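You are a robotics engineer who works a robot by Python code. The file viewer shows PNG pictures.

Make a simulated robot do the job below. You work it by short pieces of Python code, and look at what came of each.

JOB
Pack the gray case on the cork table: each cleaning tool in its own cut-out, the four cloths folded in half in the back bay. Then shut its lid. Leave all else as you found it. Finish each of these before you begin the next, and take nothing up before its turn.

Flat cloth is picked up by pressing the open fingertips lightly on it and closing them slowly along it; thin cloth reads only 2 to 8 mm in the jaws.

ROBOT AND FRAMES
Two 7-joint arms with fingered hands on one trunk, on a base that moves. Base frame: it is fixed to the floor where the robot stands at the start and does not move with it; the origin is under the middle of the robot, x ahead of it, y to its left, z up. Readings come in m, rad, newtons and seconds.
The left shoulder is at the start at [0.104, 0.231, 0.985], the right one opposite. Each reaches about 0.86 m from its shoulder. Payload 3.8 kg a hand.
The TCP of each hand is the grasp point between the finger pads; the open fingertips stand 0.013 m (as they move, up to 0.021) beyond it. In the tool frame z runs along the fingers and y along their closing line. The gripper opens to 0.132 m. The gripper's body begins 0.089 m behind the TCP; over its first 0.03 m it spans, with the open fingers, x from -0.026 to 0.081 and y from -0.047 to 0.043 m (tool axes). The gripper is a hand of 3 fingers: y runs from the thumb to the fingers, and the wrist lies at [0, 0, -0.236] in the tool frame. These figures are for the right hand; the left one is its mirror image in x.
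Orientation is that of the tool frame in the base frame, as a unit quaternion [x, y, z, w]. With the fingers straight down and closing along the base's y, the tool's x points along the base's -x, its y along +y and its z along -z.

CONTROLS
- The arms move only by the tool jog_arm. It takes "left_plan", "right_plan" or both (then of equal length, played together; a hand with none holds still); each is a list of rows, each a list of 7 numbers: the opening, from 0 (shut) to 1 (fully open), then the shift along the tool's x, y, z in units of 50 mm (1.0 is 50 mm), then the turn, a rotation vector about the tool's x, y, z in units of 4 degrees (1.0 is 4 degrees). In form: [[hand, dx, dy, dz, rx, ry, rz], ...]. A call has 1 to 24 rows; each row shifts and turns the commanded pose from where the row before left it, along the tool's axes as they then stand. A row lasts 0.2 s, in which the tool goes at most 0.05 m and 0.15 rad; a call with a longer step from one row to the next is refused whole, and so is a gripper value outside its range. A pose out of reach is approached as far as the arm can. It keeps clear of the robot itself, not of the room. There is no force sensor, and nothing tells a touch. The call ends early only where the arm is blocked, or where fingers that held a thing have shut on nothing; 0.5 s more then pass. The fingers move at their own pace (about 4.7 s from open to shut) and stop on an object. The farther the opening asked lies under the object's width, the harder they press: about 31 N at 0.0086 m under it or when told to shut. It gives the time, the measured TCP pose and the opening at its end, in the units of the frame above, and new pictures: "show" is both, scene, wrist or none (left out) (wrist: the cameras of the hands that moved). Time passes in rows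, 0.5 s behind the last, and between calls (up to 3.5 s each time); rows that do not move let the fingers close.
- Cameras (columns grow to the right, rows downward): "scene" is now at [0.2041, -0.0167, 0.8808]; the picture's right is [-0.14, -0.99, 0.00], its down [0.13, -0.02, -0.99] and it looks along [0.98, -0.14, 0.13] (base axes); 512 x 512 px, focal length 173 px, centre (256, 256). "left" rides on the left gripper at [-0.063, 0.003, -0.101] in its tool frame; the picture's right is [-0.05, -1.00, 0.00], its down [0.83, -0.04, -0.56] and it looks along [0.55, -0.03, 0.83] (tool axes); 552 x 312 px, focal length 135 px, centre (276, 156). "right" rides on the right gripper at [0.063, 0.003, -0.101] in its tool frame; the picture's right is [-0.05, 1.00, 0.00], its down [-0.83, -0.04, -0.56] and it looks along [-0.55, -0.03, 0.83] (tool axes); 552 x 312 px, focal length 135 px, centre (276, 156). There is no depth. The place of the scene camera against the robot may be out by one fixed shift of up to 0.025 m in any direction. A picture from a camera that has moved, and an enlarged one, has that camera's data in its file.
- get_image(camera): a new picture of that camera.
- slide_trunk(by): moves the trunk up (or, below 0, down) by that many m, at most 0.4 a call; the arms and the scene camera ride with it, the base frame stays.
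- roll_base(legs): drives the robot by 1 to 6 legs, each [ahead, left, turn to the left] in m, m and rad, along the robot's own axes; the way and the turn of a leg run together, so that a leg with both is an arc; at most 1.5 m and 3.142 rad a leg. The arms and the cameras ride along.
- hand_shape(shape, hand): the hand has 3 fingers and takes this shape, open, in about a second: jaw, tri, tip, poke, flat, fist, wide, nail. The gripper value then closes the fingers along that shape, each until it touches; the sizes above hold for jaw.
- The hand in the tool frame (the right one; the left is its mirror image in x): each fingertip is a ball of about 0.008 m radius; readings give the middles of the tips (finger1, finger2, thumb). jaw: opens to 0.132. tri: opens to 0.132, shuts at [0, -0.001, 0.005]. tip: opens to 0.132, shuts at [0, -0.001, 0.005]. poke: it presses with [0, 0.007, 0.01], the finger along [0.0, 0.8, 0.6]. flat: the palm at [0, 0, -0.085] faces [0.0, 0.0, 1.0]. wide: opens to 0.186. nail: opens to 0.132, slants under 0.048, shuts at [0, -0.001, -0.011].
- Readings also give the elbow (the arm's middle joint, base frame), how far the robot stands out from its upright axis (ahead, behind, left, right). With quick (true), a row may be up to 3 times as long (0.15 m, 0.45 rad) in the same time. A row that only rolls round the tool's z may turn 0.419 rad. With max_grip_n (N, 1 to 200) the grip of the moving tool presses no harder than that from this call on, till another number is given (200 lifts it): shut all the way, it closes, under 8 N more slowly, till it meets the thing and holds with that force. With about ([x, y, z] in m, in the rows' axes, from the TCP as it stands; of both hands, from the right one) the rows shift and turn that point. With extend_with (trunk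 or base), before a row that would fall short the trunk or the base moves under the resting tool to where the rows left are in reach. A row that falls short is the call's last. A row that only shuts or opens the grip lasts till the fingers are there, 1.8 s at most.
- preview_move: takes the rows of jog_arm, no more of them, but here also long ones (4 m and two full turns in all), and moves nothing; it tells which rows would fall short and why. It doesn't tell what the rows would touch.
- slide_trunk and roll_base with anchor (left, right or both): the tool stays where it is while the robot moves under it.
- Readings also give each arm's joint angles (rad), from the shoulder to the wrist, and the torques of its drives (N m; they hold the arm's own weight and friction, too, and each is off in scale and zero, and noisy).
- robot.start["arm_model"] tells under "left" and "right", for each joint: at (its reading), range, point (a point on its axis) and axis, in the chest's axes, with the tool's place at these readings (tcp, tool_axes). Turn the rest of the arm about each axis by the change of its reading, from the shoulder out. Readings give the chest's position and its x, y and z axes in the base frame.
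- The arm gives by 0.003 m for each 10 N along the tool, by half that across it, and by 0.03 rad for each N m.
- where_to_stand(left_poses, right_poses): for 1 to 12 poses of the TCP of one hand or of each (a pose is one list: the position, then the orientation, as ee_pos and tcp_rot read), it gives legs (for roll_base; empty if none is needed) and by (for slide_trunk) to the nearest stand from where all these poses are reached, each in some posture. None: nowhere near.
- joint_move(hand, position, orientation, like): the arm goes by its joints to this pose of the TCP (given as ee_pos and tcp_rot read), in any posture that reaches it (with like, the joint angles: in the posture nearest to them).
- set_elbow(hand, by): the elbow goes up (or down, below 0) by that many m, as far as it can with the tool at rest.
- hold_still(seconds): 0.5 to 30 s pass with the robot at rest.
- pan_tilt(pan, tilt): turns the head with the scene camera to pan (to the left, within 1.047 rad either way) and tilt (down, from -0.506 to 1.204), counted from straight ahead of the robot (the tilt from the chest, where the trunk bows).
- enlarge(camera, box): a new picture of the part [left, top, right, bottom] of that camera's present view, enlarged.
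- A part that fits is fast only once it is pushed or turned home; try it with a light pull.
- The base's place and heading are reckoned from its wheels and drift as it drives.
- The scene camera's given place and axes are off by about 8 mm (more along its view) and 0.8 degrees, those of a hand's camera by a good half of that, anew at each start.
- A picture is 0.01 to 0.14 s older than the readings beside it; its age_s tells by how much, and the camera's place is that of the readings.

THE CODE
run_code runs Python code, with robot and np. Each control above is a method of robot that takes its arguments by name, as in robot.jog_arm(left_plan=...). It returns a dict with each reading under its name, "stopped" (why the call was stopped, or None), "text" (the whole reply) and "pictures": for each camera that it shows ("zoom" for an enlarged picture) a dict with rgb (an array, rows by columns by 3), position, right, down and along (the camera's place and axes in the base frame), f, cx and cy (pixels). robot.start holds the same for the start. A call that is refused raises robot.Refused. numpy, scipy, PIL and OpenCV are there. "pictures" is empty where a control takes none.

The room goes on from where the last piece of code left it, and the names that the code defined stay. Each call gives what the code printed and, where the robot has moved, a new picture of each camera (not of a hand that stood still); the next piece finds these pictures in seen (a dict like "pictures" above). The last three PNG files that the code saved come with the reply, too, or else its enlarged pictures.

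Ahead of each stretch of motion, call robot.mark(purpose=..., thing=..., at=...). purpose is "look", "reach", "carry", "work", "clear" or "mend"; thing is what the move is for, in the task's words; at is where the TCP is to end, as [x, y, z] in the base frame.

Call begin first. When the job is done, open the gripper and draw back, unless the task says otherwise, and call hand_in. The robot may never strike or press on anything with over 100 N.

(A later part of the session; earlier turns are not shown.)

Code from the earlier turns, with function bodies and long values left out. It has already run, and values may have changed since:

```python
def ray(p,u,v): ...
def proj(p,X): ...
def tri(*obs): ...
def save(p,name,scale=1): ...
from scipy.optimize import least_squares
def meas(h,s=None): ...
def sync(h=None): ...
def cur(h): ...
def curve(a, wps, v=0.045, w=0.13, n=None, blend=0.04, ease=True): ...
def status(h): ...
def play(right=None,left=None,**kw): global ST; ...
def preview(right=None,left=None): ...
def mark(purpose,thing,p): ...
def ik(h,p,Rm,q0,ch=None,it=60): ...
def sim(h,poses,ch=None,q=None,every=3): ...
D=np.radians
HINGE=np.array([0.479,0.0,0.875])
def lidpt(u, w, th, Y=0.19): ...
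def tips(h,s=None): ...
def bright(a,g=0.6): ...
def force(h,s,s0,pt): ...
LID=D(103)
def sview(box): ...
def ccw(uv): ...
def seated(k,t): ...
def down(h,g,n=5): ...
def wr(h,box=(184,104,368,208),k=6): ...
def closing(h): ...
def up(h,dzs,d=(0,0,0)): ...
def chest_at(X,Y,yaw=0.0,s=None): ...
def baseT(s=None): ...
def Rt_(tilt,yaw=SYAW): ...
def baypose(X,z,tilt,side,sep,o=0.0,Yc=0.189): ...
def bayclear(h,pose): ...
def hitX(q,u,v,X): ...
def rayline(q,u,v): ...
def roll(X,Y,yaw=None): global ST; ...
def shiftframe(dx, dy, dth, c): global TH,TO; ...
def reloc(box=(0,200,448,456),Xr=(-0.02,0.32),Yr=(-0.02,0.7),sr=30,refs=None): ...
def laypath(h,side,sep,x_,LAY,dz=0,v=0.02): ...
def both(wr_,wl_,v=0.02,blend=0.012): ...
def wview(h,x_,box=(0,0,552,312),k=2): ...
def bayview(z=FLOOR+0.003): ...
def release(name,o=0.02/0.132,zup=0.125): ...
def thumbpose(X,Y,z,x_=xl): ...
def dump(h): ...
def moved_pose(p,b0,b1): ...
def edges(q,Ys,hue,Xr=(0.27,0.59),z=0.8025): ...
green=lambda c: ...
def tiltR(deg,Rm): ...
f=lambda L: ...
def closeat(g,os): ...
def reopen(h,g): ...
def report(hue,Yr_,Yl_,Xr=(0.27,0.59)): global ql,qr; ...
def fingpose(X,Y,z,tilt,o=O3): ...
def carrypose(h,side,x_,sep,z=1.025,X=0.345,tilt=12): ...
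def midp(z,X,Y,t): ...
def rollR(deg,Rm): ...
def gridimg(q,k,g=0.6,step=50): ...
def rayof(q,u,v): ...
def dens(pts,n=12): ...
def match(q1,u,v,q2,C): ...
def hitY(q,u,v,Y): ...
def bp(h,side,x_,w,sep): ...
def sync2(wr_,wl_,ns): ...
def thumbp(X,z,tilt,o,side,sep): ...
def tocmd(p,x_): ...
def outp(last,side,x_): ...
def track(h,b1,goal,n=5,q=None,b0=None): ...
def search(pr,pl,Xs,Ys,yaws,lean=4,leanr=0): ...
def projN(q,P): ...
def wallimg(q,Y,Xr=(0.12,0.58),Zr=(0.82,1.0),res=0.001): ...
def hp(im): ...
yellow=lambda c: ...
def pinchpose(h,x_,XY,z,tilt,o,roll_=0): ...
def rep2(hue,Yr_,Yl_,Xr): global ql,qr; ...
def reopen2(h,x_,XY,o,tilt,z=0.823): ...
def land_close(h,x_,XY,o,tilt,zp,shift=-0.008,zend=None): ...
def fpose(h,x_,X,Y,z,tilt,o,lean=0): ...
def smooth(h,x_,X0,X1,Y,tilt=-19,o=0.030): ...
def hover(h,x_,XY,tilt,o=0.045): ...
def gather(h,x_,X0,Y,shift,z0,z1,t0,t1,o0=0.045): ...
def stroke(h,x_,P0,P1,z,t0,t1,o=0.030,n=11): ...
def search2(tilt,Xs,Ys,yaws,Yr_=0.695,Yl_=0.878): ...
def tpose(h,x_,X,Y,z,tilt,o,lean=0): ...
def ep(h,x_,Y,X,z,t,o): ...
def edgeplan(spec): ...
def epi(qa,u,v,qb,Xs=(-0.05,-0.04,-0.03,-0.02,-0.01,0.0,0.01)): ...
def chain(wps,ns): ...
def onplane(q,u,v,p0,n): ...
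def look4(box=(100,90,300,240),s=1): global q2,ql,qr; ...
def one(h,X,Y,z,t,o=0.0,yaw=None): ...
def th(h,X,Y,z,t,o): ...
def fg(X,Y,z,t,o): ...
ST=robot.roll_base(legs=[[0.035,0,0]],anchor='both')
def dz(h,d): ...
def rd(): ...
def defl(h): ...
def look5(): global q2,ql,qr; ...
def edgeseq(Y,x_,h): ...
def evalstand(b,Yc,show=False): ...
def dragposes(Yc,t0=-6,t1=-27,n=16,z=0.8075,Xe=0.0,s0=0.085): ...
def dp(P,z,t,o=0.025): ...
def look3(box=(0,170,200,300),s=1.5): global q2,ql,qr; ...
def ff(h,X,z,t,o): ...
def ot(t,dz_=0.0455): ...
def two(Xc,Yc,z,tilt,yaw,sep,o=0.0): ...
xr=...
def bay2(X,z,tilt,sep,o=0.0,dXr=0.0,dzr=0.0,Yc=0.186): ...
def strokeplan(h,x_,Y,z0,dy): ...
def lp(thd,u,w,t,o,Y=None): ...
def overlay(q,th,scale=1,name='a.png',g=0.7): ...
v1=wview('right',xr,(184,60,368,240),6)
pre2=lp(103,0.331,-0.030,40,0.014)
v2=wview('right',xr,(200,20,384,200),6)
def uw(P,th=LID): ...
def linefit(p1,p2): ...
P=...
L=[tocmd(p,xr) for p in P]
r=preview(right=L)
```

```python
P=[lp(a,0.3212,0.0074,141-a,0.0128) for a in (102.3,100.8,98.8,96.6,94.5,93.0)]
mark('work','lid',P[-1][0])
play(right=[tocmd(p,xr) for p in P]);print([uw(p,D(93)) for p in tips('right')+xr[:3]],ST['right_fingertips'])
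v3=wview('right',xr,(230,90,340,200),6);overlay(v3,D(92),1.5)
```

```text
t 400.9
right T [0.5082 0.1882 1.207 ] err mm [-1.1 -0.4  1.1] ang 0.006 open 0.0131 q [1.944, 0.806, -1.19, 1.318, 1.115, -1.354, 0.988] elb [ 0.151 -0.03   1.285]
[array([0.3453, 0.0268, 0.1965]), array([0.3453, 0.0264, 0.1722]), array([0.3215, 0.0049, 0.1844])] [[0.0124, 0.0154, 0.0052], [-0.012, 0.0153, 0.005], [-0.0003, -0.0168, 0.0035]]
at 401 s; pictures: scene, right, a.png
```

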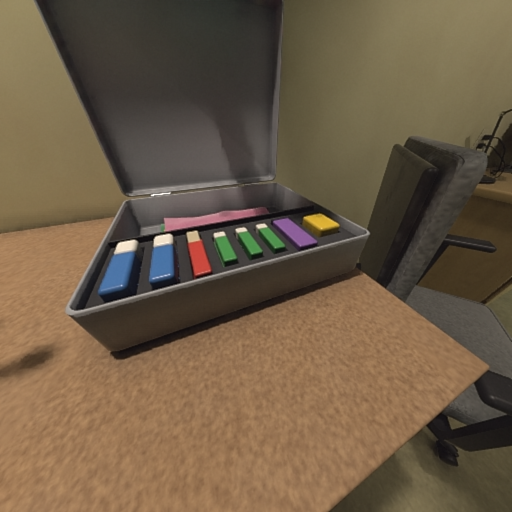

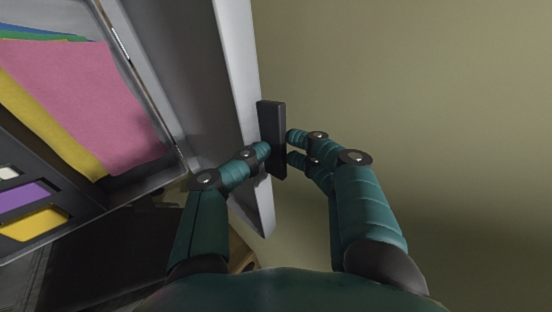

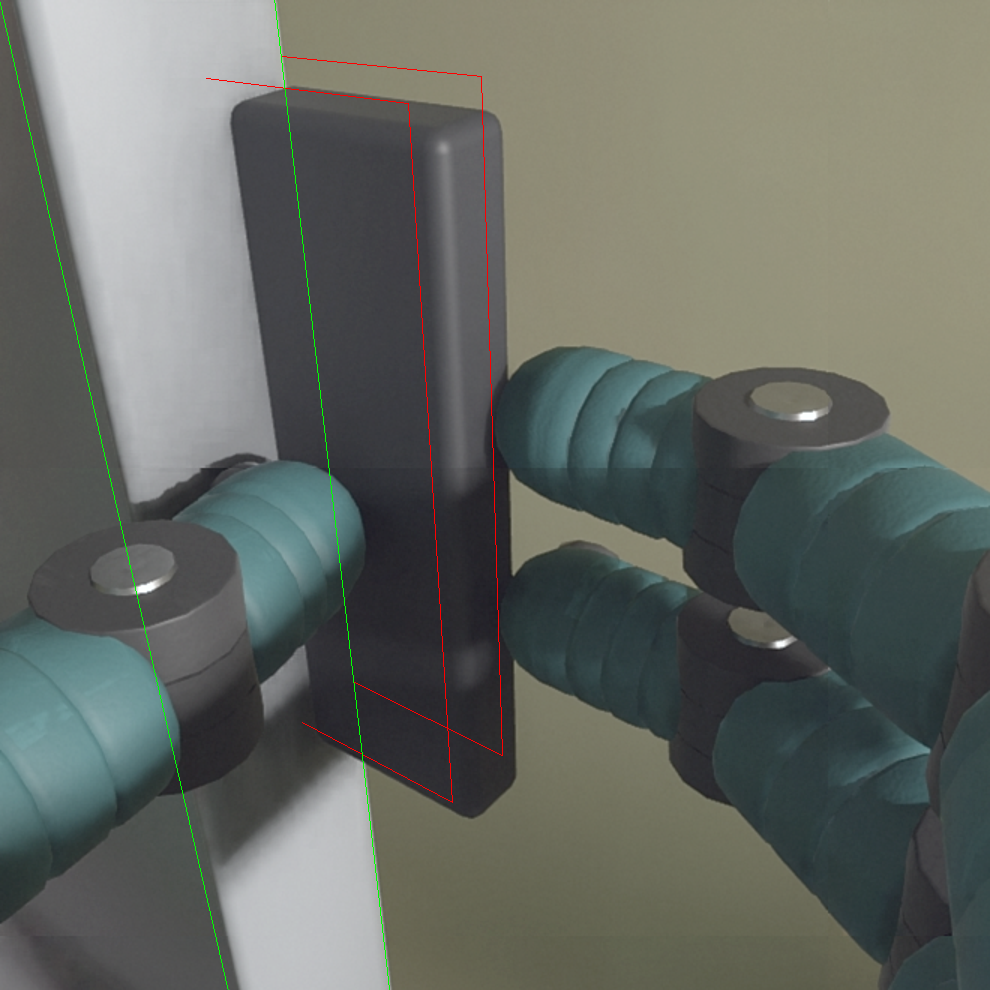

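```python
S=[(91.5,0.3212,49.5,0.0128),(88.5,0.3214,52.5,0.0128),(85,0.3216,56,0.0128),(81.5,0.322,59,0.0128),(78,0.323,60,0.017),(74.5,0.324,59,0.021),(71.5,0.3248,58,0.025),(69,0.325,57,0.026),(68,0.325,57,0.026)]
P=[lp(a,u,0.0074,t,o) for a,u,t,o in S];L=[tocmd(p,xr) for p in P]
r=preview(right=L)
if 'every row is in reach' in r['text']:
    mark('work','lid',P[-1][0])
    play(right=L);print([uw(p,D(68)) for p in tips('right')+xr[:3]],ST['right_fingertips'])
    v3=wview('right',xr,(220,80,340,200),6);overlay(v3,D(67),1.4)
    ch=chest_at(-0.41,0.31,0.0);q_=np.array(ST['right_joint angles'])
    for s in np.linspace(0,1,6): q_,e,pts=ik('right',*cur('right')[:2],q_,chest_at(-0.179-0.231*s,0.30+0.01*s,0.0))
    sim('right',[tocmd(lp(a,0.325,0.008,57,0.026),xr) for a in np.arange(68,-3,-5)],ch=ch,q=q_,every=2)
```

```text
every row is in reach
right fingertips at the last pose, as now bent (base frame): [[0.97, -0.226, 1.206], [0.972, -0.25, 1.206], [0.953, -0.24, 1.181]]
t 403.0
right T [0.3712 0.1878 1.1962] err mm [-0.4 -0.8  0.1] ang 0.006 open 0.024 q [1.915, 1.045, -1.171, 2.056, 0.981, -1.553, 1.457] elb [ 0.118 -0.099  1.29 ]
[array([0.349 , 0.0427, 0.1954]), array([0.3474, 0.044 , 0.1717]), array([0.3251, 0.0072, 0.1835])] [[0.0118, 0.0207, 0.0046], [-0.0119, 0.0211, 0.0067], [-0.0009, -0.0219, 0.0043]]
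0 [0.372 0.189 1.196] e 0.0000 [ 1.92  0.67 -1.26  0.95  1.02 -1.05  0.86] elb [-0.06  0.02  1.26] wr [0.18 0.19 1.33]
2 [0.321 0.189 1.172] e 0.0000 [ 1.87  0.82 -1.28  1.33  0.93 -1.15  1.09] elb [-0.07 -0.03  1.26] wr [0.12 0.19 1.3 ]
4 [0.275 0.189 1.139] e 0.0000 [ 1.82  0.91 -1.3   1.6   0.85 -1.22  1.27] elb [-0.08 -0.06  1.25] wr [0.08 0.19 1.27]
6 [0.235 0.189 1.098] e 0.0000 [ 1.75  0.96 -1.32  1.8   0.76 -1.27  1.42] elb [-0.09 -0.08  1.24] wr [0.04 0.19 1.23]
8 [0.203 0.189 1.052] e 0.0000 [ 1.68  0.98 -1.36  1.94  0.65 -1.32  1.55] elb [-0.09 -0.09  1.22] wr [0.01 0.19 1.18]
10 [0.18  0.189 1.   ] e 0.0000 [ 1.59  0.96 -1.41  2.02  0.51 -1.35  1.65] elb [-0.09 -0.09  1.19] wr [-0.02  0.19  1.13]
12 [0.166 0.189 0.945] e 0.0000 [ 1.49  0.92 -1.47  2.03  0.37 -1.35  1.72] elb [-0.09 -0.09  1.15] wr [-0.03  0.19  1.08]
14 [0.161 0.189 0.889] e 0.0000 [ 1.39  0.86 -1.51  1.96  0.24 -1.32  1.77] elb [-0.1  -0.08  1.12] wr [-0.04  0.19  1.02]
at 403 s; pictures: scene, right, a.png
```

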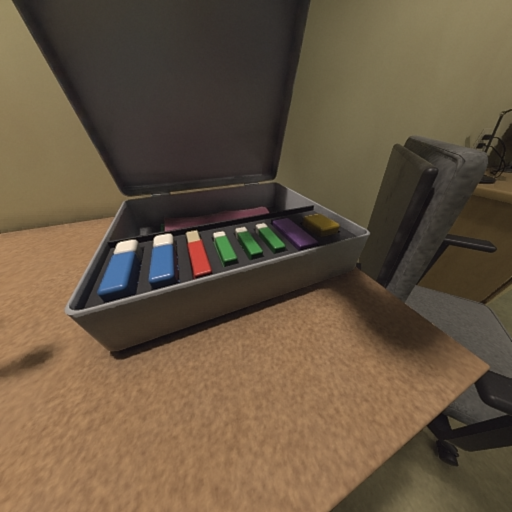

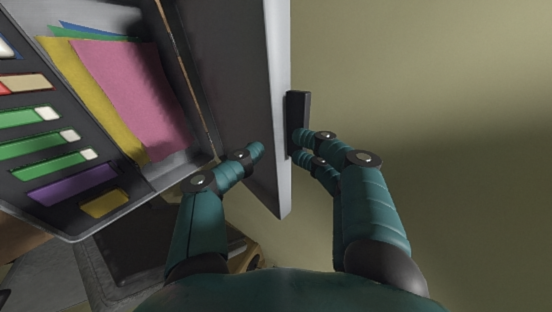

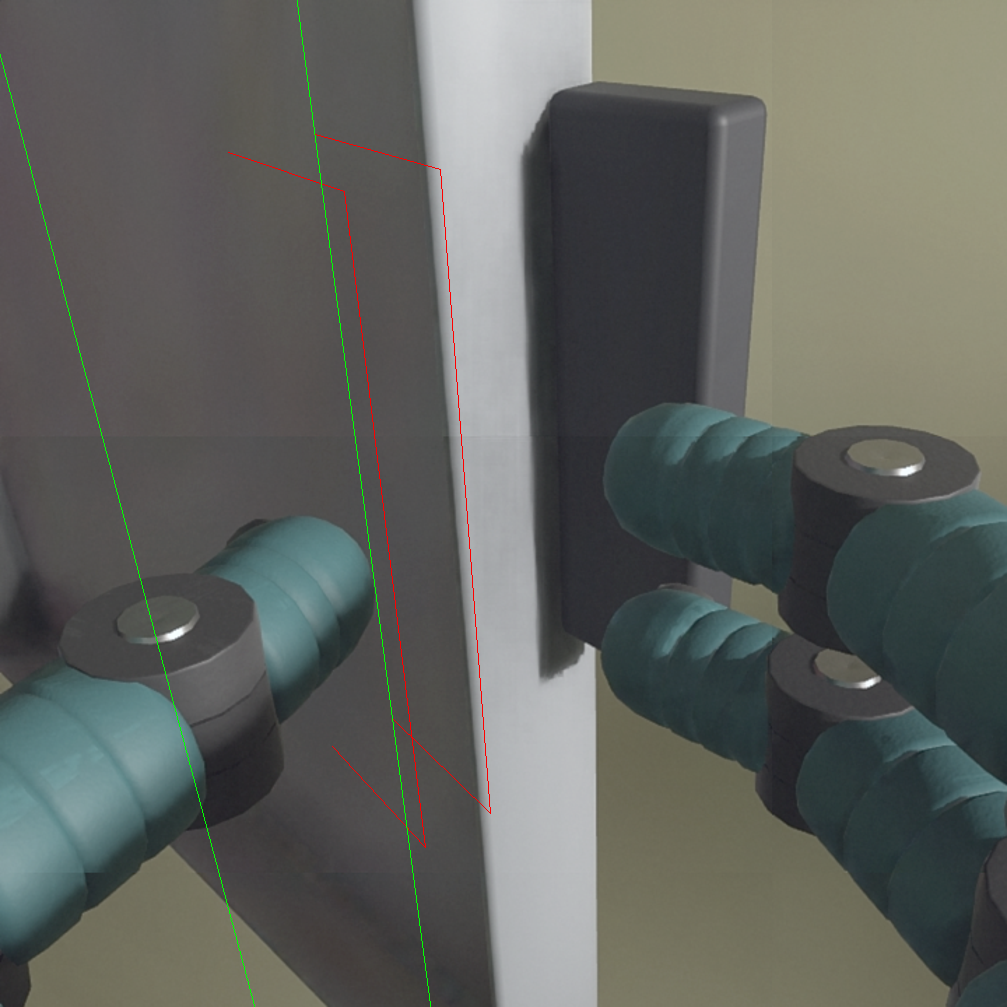

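```python
def tabfit(v,px):
    # px: pixels of tab corners tip inner L, tip outer L, root inner L
    M=[(0.3395,0.0146),(0.3397,0.023),(0.3143,0.0151)]
    def f(x): return np.concatenate([proj(v,lidpt(u+x[1],w,D(x[0]),0.2245+x[2]))-np.array(p) for (u,w),p in zip(M,px)])
    r=least_squares(f,[75,0,0],x_scale=[1,0.003,0.003]);return r.x.round(4),np.abs(r.fun).max().round(1)
print(tabfit(v3,[(722/1.4,108/1.4),(767/1.4,97/1.4),(551/1.4,95/1.4)]))
v4=wview('right',xr,(220,80,340,200),6);save(bright(v4['rgb'],0.7),'a.png',1.4)
print(np.abs(v4['rgb'].astype(float)-v3['rgb']).mean())
```

```text
(array([75.9707,  0.0003,  0.0013]), np.float64(1.9))
4.105384516460905
at 403 s; pictures: a.png
```

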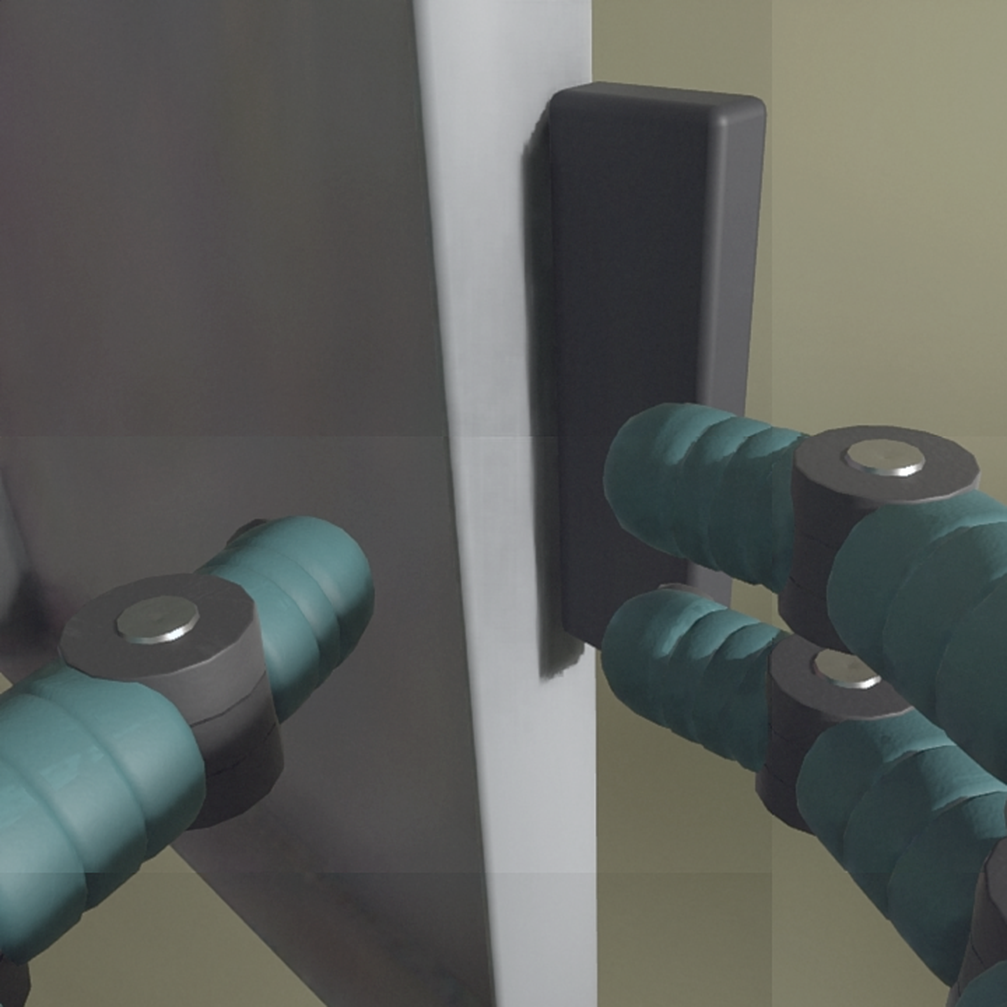

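```python
S=[(76,0.328,-0.030,52,0.022),(76,0.332,-0.018,45,0.022),(76,0.336,-0.006,38,0.022),(76,0.338,0.002,32,0.021),(76,0.334,0.004,29.5,0.019),(76,0.327,0.0045,29,0.017),(75,0.3255,0.0055,30,0.015),(72.5,0.3255,0.0055,32.5,0.015),(69.5,0.3255,0.0055,35.5,0.015),(66.5,0.3255,0.0055,38.5,0.015),(63.5,0.3255,0.0055,41.5,0.015),(62,0.3255,0.0055,43,0.015)]
P=[lp(*s) for s in S];L=[tocmd(p,xr) for p in P]
for s,p in zip(S,P): print(s[0],uw(p[0]+p[1]@np.array([0,0.008+s[4]/2,0.005]),D(s[0])))
sim('right',L);r=preview(right=L)
if 'every row is in reach' in r['text']:
    mark('work','lid',P[-1][0])
    play(right=L);print([uw(p,D(62)) for p in tips('right')+xr[:3]],ST['right_fingertips'])
    v3=wview('right',xr,(220,80,340,200),6);overlay(v3,D(61),1.4)
```

```text
76 [0.3512 0.0014 0.1846]
76 [0.3512 0.016  0.1845]
76 [0.3509 0.0301 0.1845]
76 [0.3488 0.0385 0.1845]
76 [0.3426 0.039  0.1845]
76 [0.3348 0.0377 0.1845]
75 [0.3328 0.0368 0.1845]
72.5 [0.3328 0.0368 0.1845]
69.5 [0.3328 0.0367 0.1846]
66.5 [0.3328 0.0367 0.1846]
63.5 [0.3328 0.0367 0.1846]
62 [0.3328 0.0367 0.1846]
0 [0.379 0.189 1.201] e 0.0000 [ 1.95  1.03 -1.17  1.96  1.1  -1.53  1.38] elb [ 0.12 -0.09  1.3 ] wr [0.19 0.19 1.35]
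3 [0.412 0.189 1.214] e 0.0000 [ 2.06  0.89 -1.22  1.44  1.47 -1.58  1.02] elb [ 0.13 -0.05  1.32] wr [0.29 0.19 1.42]
6 [0.411 0.189 1.199] e 0.0000 [ 2.08  0.9  -1.28  1.44  1.52 -1.54  1.02] elb [ 0.13 -0.05  1.32] wr [0.3  0.19 1.41]
9 [0.364 0.189 1.186] e 0.0000 [ 2.09  1.04 -1.33  1.83  1.41 -1.47  1.29] elb [ 0.11 -0.08  1.33] wr [0.22 0.19 1.37]
11 [0.339 0.189 1.176] e 0.0000 [ 2.1   1.09 -1.35  2.01  1.33 -1.46  1.44] elb [ 0.1  -0.1   1.33] wr [0.18 0.19 1.35]
every row is in reach
right fingertips at the last pose, as now bent (base frame): [[0.944, -0.23, 1.186], [0.947, -0.253, 1.185], [0.913, -0.245, 1.158]]
t 405.9
right T [0.3389 0.1877 1.1753] err mm [-0.3 -0.9 -0.3] ang 0.005 open 0.0147 q [1.95, 1.045, -1.148, 2.004, 1.265, -1.597, 1.401] elb [ 0.115 -0.097  1.299]
[array([0.333 , 0.0366, 0.1955]), array([0.3322, 0.0363, 0.1713]), array([0.325 , 0.0048, 0.1845])] [[0.0119, 0.0158, 0.0045], [-0.0123, 0.0154, 0.0052], [0.0003, -0.0169, 0.0045]]
at 406 s; pictures: scene, right, a.png
```

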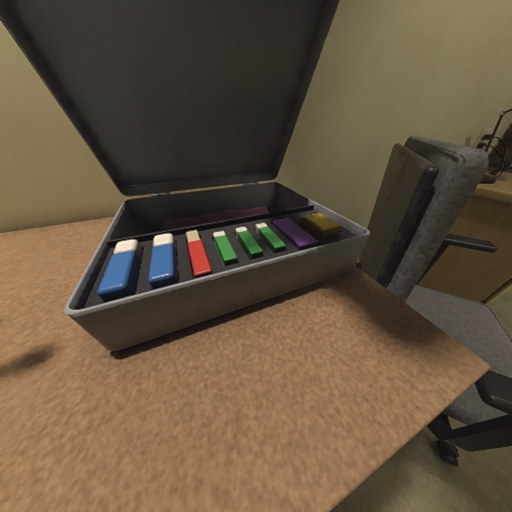

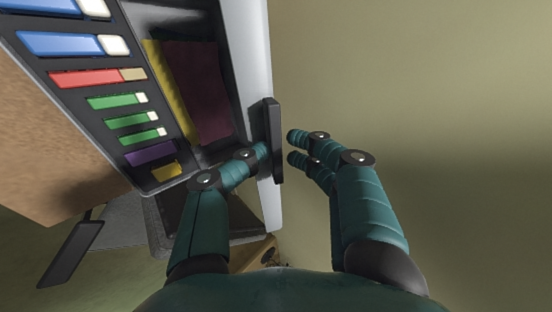

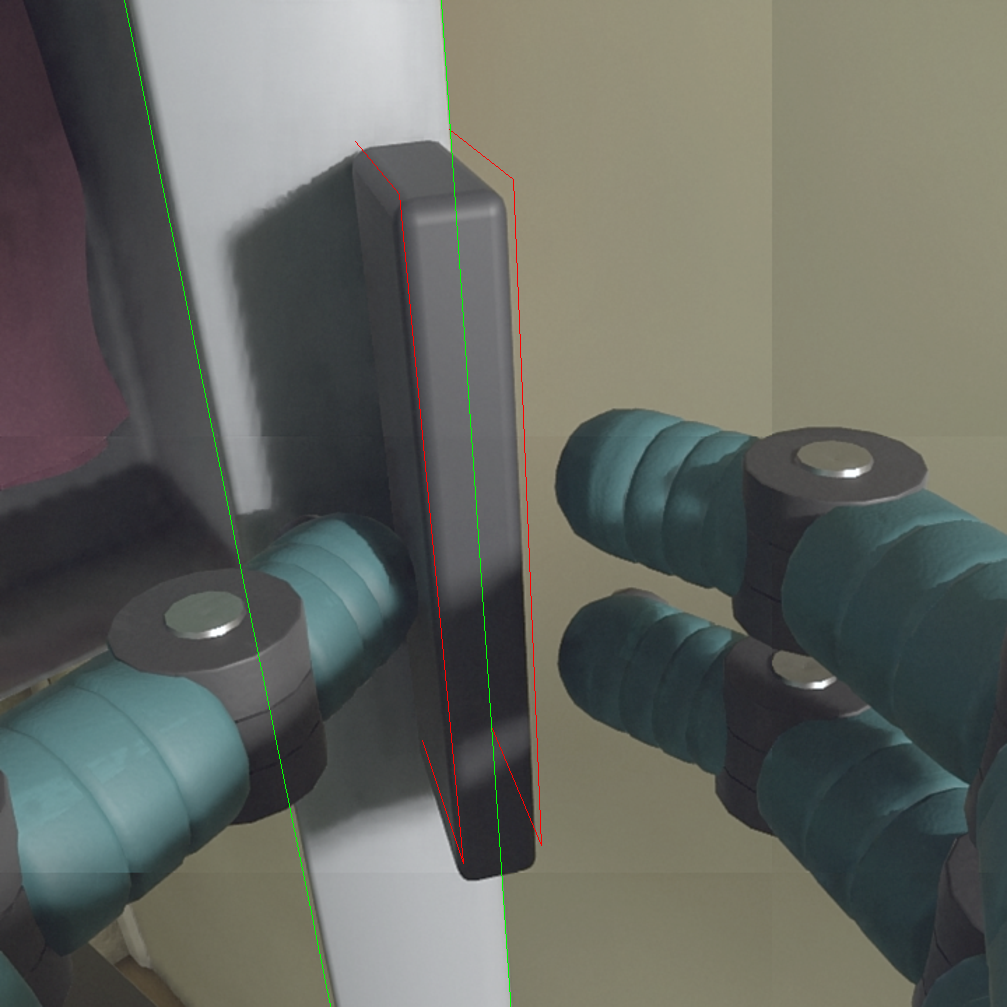

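```python
ST=robot.roll_base(legs=[[-0.215,0,0]],anchor='right');print(ST['t'],ST['stopped'],baseT());sync()
q=reloc(box=(64,140,448,330),Xr=(-0.02,0.16),Yr=(0.0,0.7));sync();status('right');status('left')
v3=wview('right',xr,(220,80,340,200),6);overlay(v3,D(61),1.4)
print([uw(p,D(62)) for p in tips('right')+xr[:3]])
```

```text
412.7 None (np.float64(-0.39230117242836643), np.float64(0.297863777412104), np.float64(-0.005254708908555186))
reloc n 290 inl 288 med 0.49 [-0.1 -0.   0.   0.1 -0.7  1.5]
reloc n 336 inl 324 med 0.51 [ 0.   0.   0.1  0.  -0.5  0. ]
base [-0.3925  0.2975 -0.0037]
right T [0.3418 0.1882 1.1753] err mm [0. 0. 0.] ang 0.000 open 0.0154 q [1.936, 0.653, -1.194, 0.958, 1.185, -1.292, 0.778] elb [-0.046  0.017  1.271]
left T [0.0311 0.5215 0.9722] err mm [0. 0. 0.] ang 0.000 open 0.0256 q [2.3, 1.257, -2.18, 2.15, 1.691, -0.956, 1.267] elb [-0.159  0.731  1.352]
[array([0.3316, 0.0391, 0.1961]), array([0.3308, 0.0388, 0.1719]), array([0.3237, 0.0073, 0.185 ])]
at 413 s; pictures: scene, left, a.png
```

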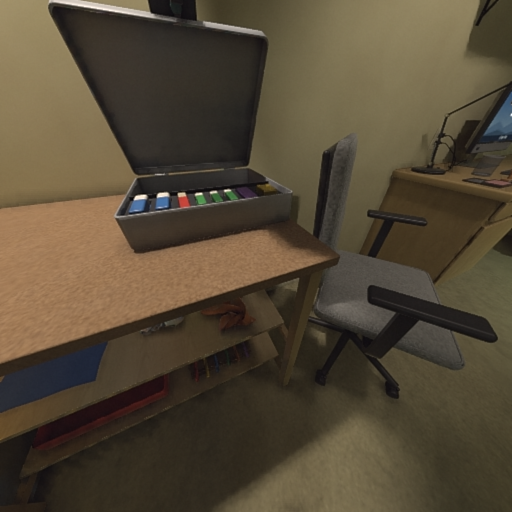

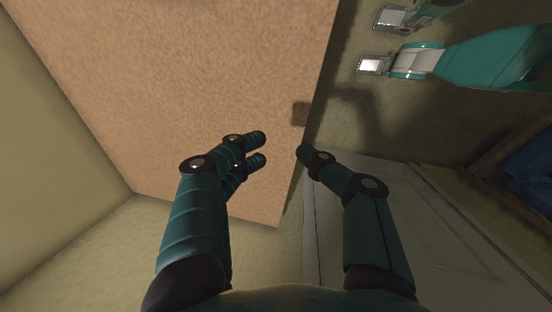

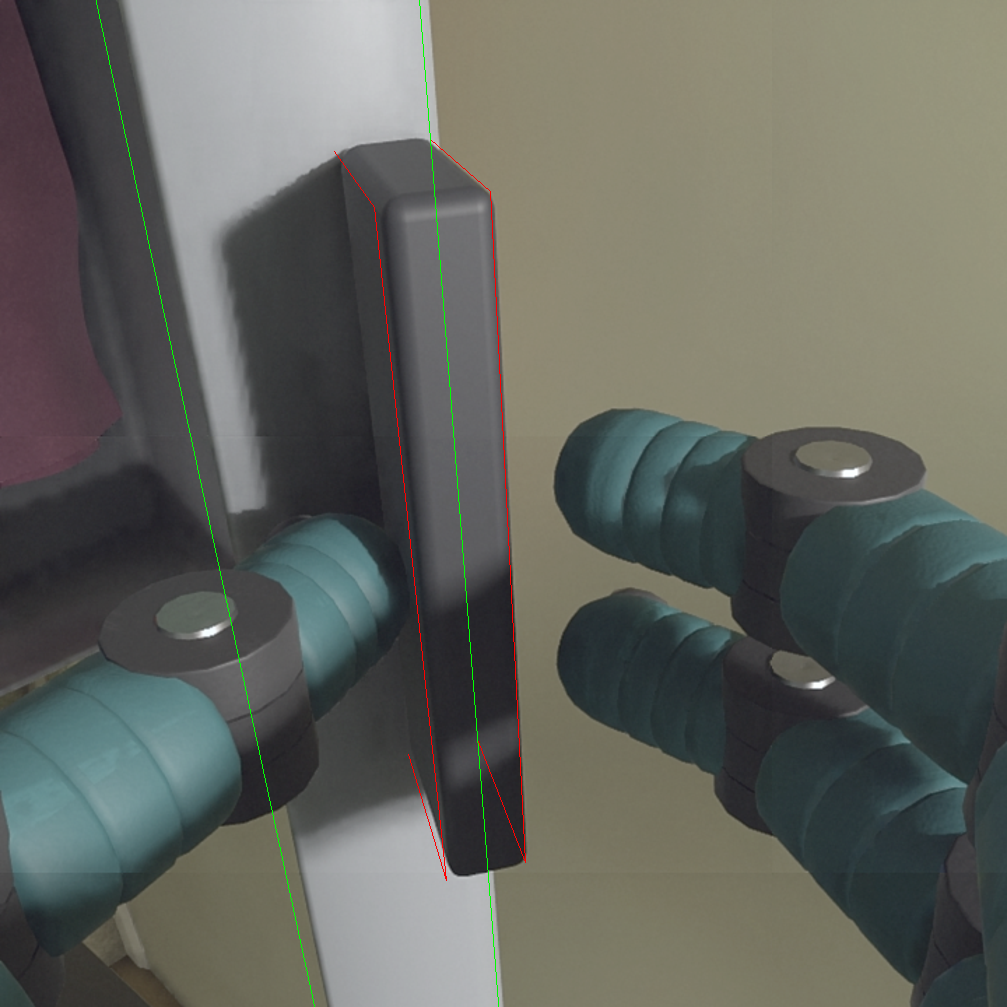

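```python
ths=[61,58,54,49.5,45,40.5,36,31.5,27,22.5,18,14,10.5,8,6.5]
P=[lp(a,0.3245,0.0074+0.003*(62-a)/62,min(105-a,59),0.0154 if a>40 else 0.022) for a in ths];L=[tocmd(p,xr) for p in P]
sim('right',L,every=4);r=preview(right=L+[tocmd(lp(-3,0.3245,0.0104,59,0.022),xr)])
if 'every row is in reach' in r['text']:
    mark('work','lid',P[-1][0])
    play(right=L);print([uw(p,D(6.5)) for p in tips('right')+xr[:3]],ST['right_fingertips'])
    v3=wview('right',xr,(200,70,350,220),6);overlay(v3,D(6.3),1.1)
    q2=sview((90,130,320,270));save(bright(q2['rgb'],0.7),'c.png',1.2)
```

```text
0 [0.336 0.189 1.173] e 0.0000 [ 1.92  0.69 -1.2   1.04  1.16 -1.29  0.83] elb [-0.05  0.    1.27] wr [0.17 0.19 1.35]
4 [0.259 0.189 1.123] e 0.0000 [ 1.78  0.93 -1.3   1.77  0.75 -1.29  1.4 ] elb [-0.07 -0.08  1.24] wr [0.06 0.19 1.25]
8 [0.2   0.189 1.046] e 0.0000 [ 1.66  0.95 -1.37  2.03  0.57 -1.39  1.62] elb [-0.07 -0.1   1.21] wr [-0.    0.19  1.17]
12 [0.167 0.189 0.959] e 0.0000 [ 1.51  0.9  -1.47  2.1   0.35 -1.43  1.76] elb [-0.07 -0.1   1.16] wr [-0.03  0.19  1.08]
14 [0.163 0.189 0.937] e 0.0000 [ 1.46  0.88 -1.49  2.08  0.29 -1.43  1.78] elb [-0.07 -0.09  1.14] wr [-0.04  0.19  1.06]
every row is in reach
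right fingertips at the last pose, as now bent (base frame): [[0.761, -0.252, 0.895], [0.763, -0.276, 0.894], [0.744, -0.266, 0.867]]
t 416.1
right T [0.1636 0.1885 0.9366] err mm [ 0.1 -0.1 -0.8] ang 0.001 open 0.0227 q [1.442, 0.876, -1.466, 2.082, 0.279, -1.443, 1.761] elb [-0.075 -0.095  1.135]
[array([0.3068, 0.0433, 0.1967]), array([0.3076, 0.0445, 0.1733]), array([0.3243, 0.0095, 0.1854])] [[0.0122, 0.0181, 0.0055], [-0.0112, 0.019, 0.0043], [0.0004, -0.0199, 0.0041]]
at 416 s; pictures: scene, right, a.png, c.png
```

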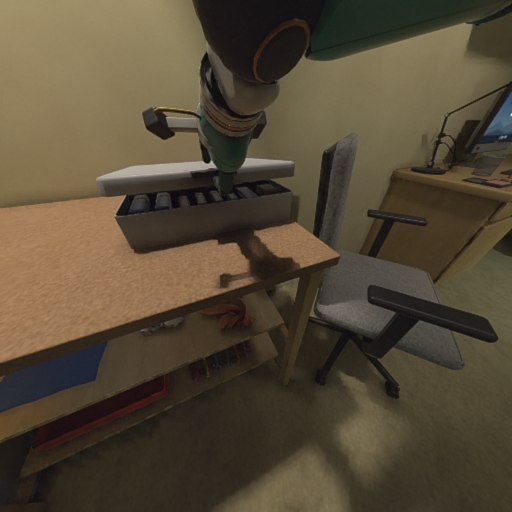

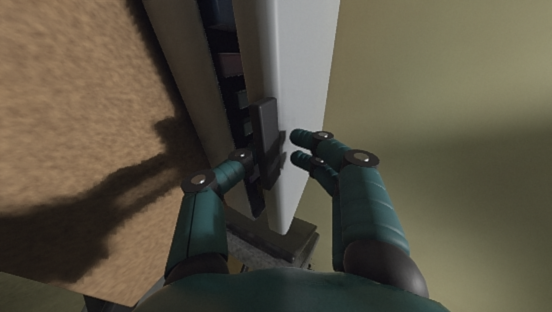

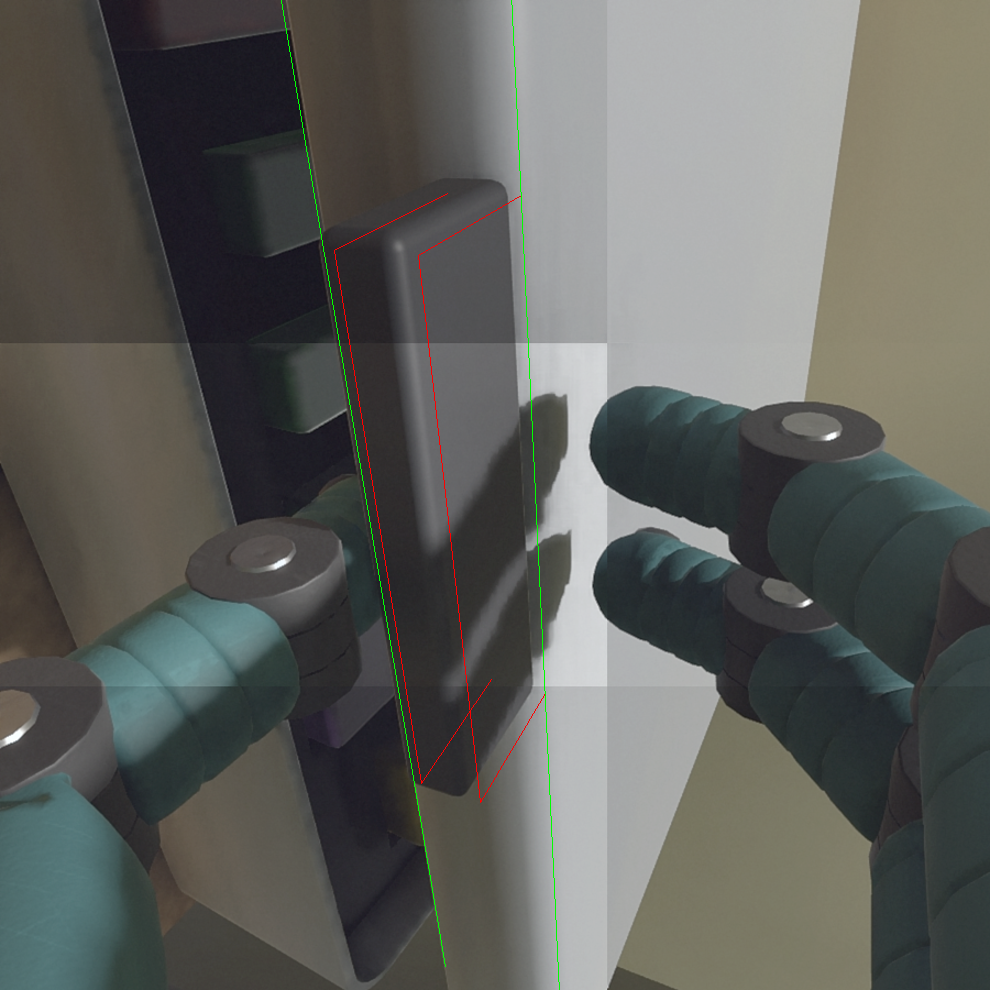

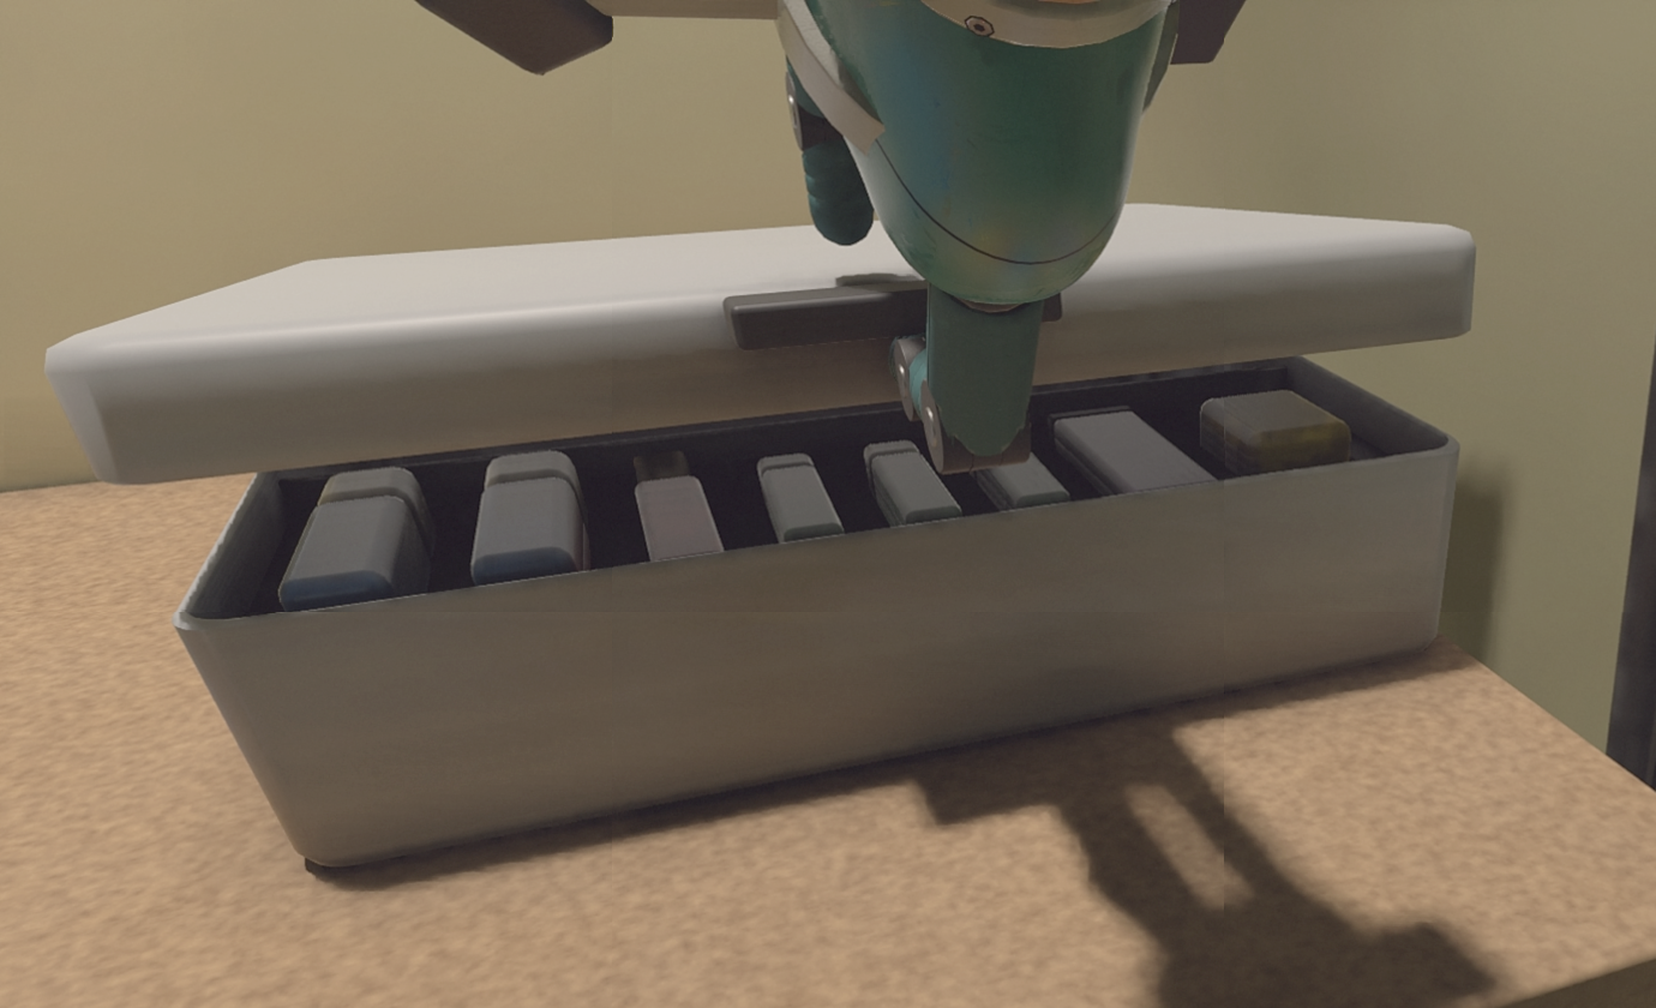

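```python
P=[lp(a,0.3248,0.0104,t,o) for a,t,o in ((5.3,57,0.026),(3.8,55,0.026),(2.4,53,0.026),(1.3,52,0.026),(0.5,51.5,0.026),(0.0,51,0.026))]
sA=ST;mark('work','lid',P[-1][0])
play(right=[tocmd(p,xr) for p in P])
def lidlook():
    global v3,q2
    print((tips('right')+xr[:3]).round(4),ST['right_fingertips'],'F',force('right',ST,sA,meas('right')[0]).round(1))
    v3=wview('right',xr,(200,70,350,220),6);save(bright(v3['rgb'],0.7),'a.png',1.1)
    q2=sview((100,150,310,260));save(bright(q2['rgb'],0.7),'c.png',1.4)
lidlook()
```

```text
t 417.8
right T [0.1632 0.1883 0.904 ] err mm [-0.5 -0.3  2.6] ang 0.008 open 0.0266 q [1.429, 0.862, -1.463, 2.005, 0.41, -1.361, 1.717] elb [-0.074 -0.092  1.131]
[[0.1837 0.1962 0.921 ]
 [0.1827 0.1718 0.9214]
 [0.1548 0.1847 0.8891]] [[0.0121, 0.0217, 0.0055], [-0.0123, 0.0219, 0.0048], [-0.0001, -0.021, 0.0035]] F [-1.6 -0.8 -6.8]
at 418 s; pictures: scene, right, a.png, c.png
```

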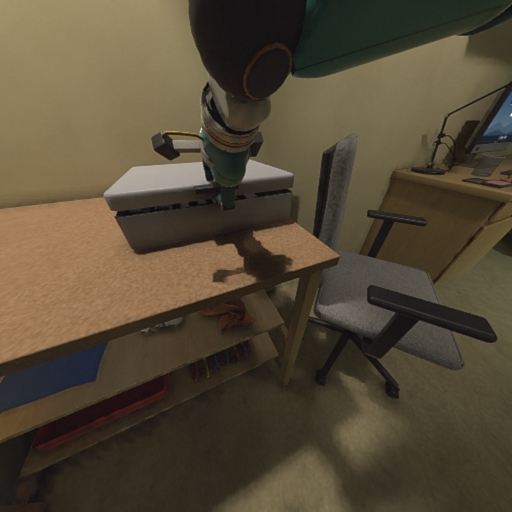

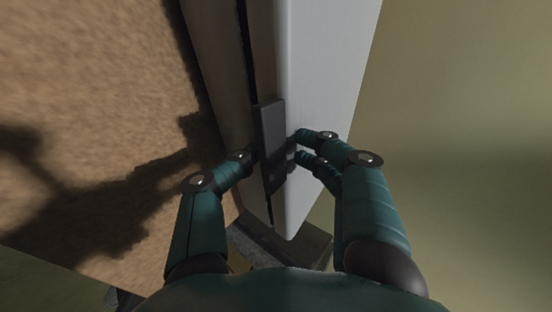

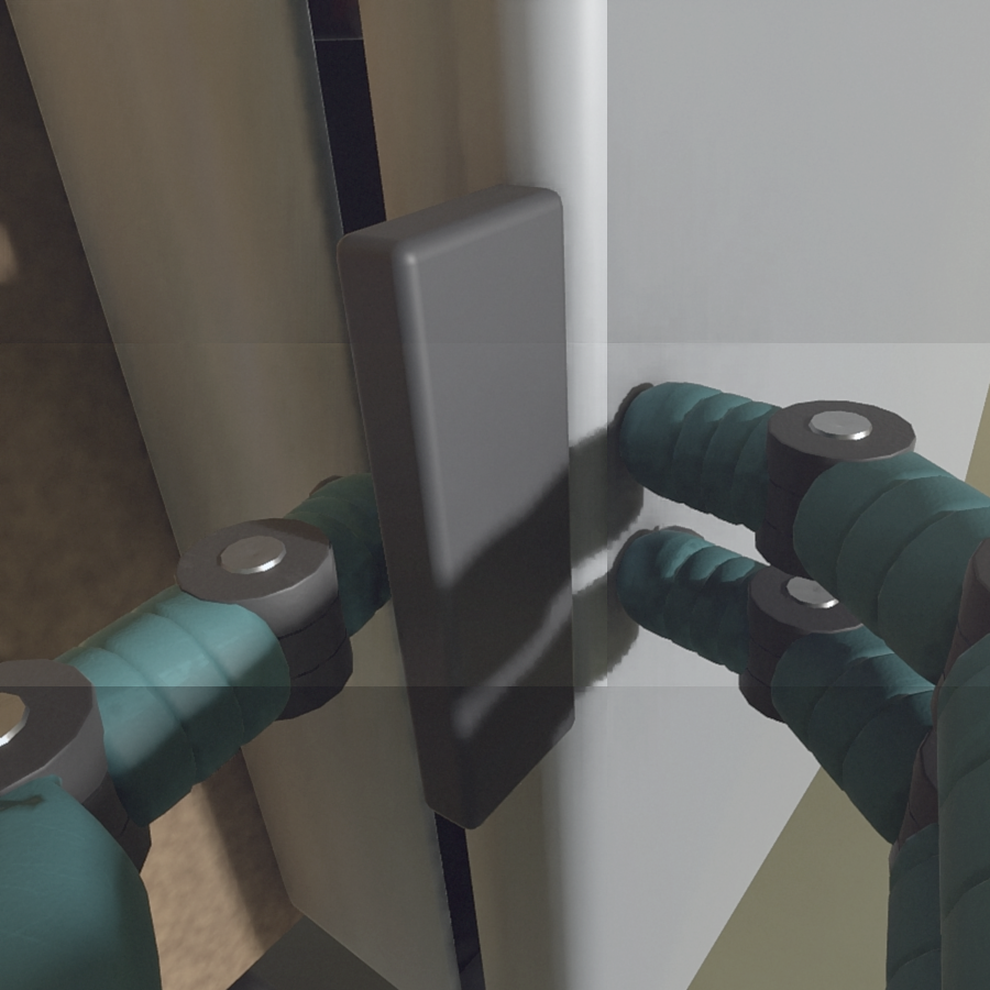

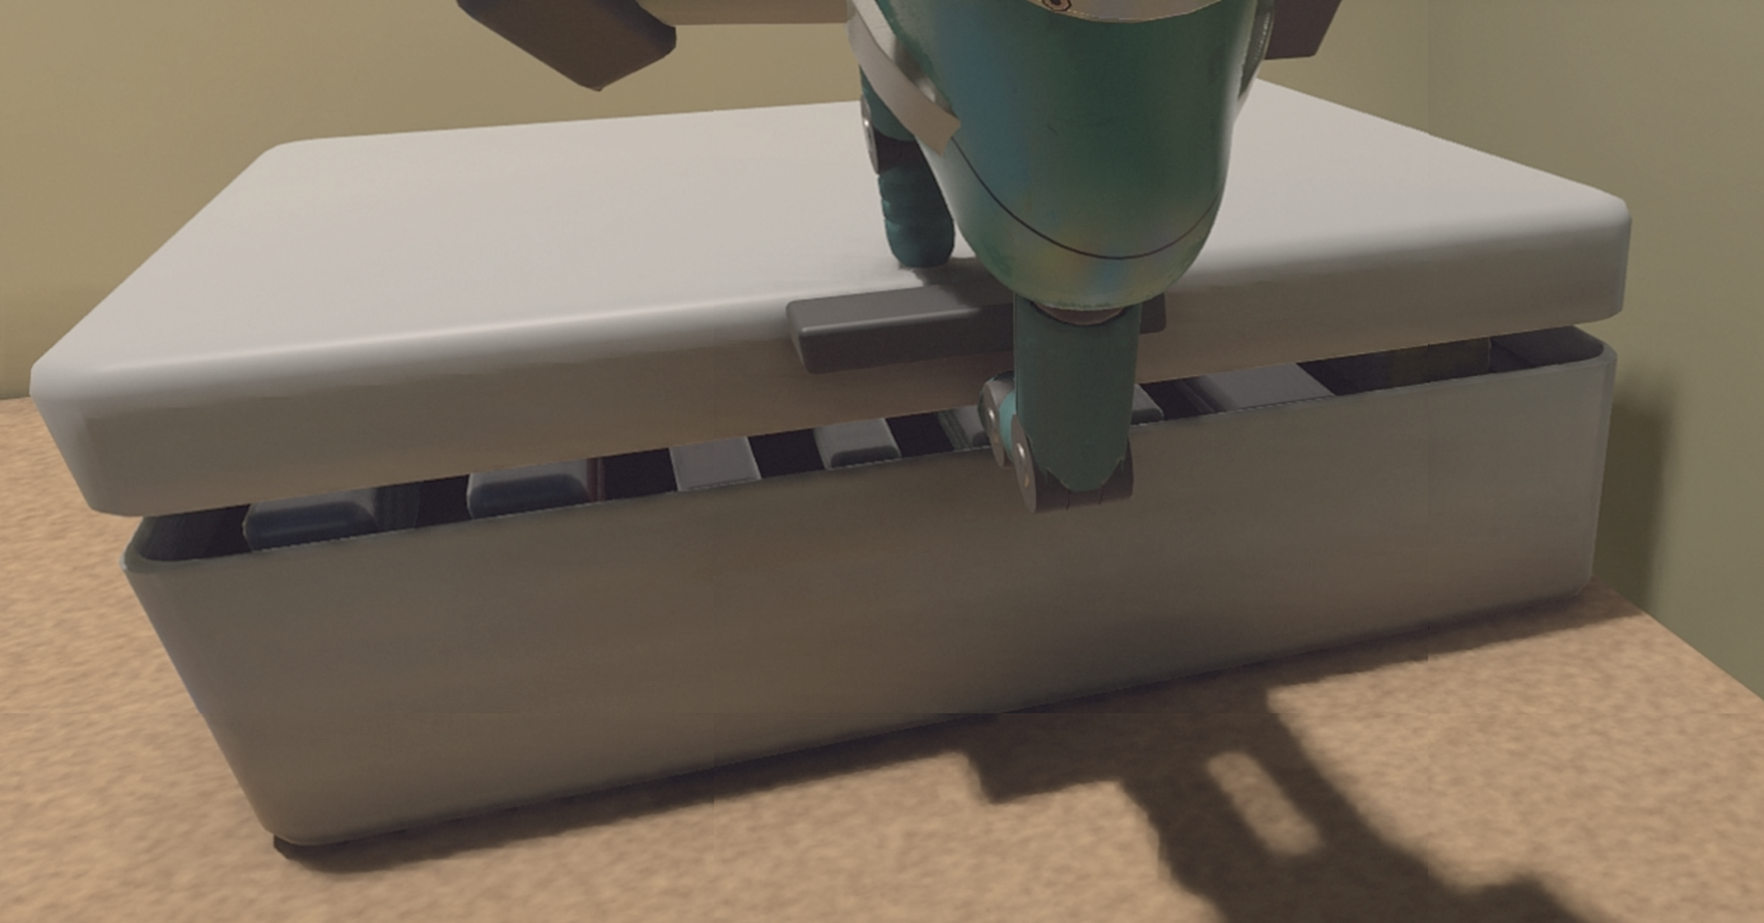

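```python
lidlook()
```

```text
[[0.1837 0.1962 0.921 ]
 [0.1827 0.1718 0.9214]
 [0.1548 0.1847 0.8891]] [[0.0121, 0.0217, 0.0055], [-0.0123, 0.0219, 0.0048], [-0.0001, -0.021, 0.0035]] F [-1.6 -0.8 -6.8]
at 418 s; pictures: a.png, c.png
```

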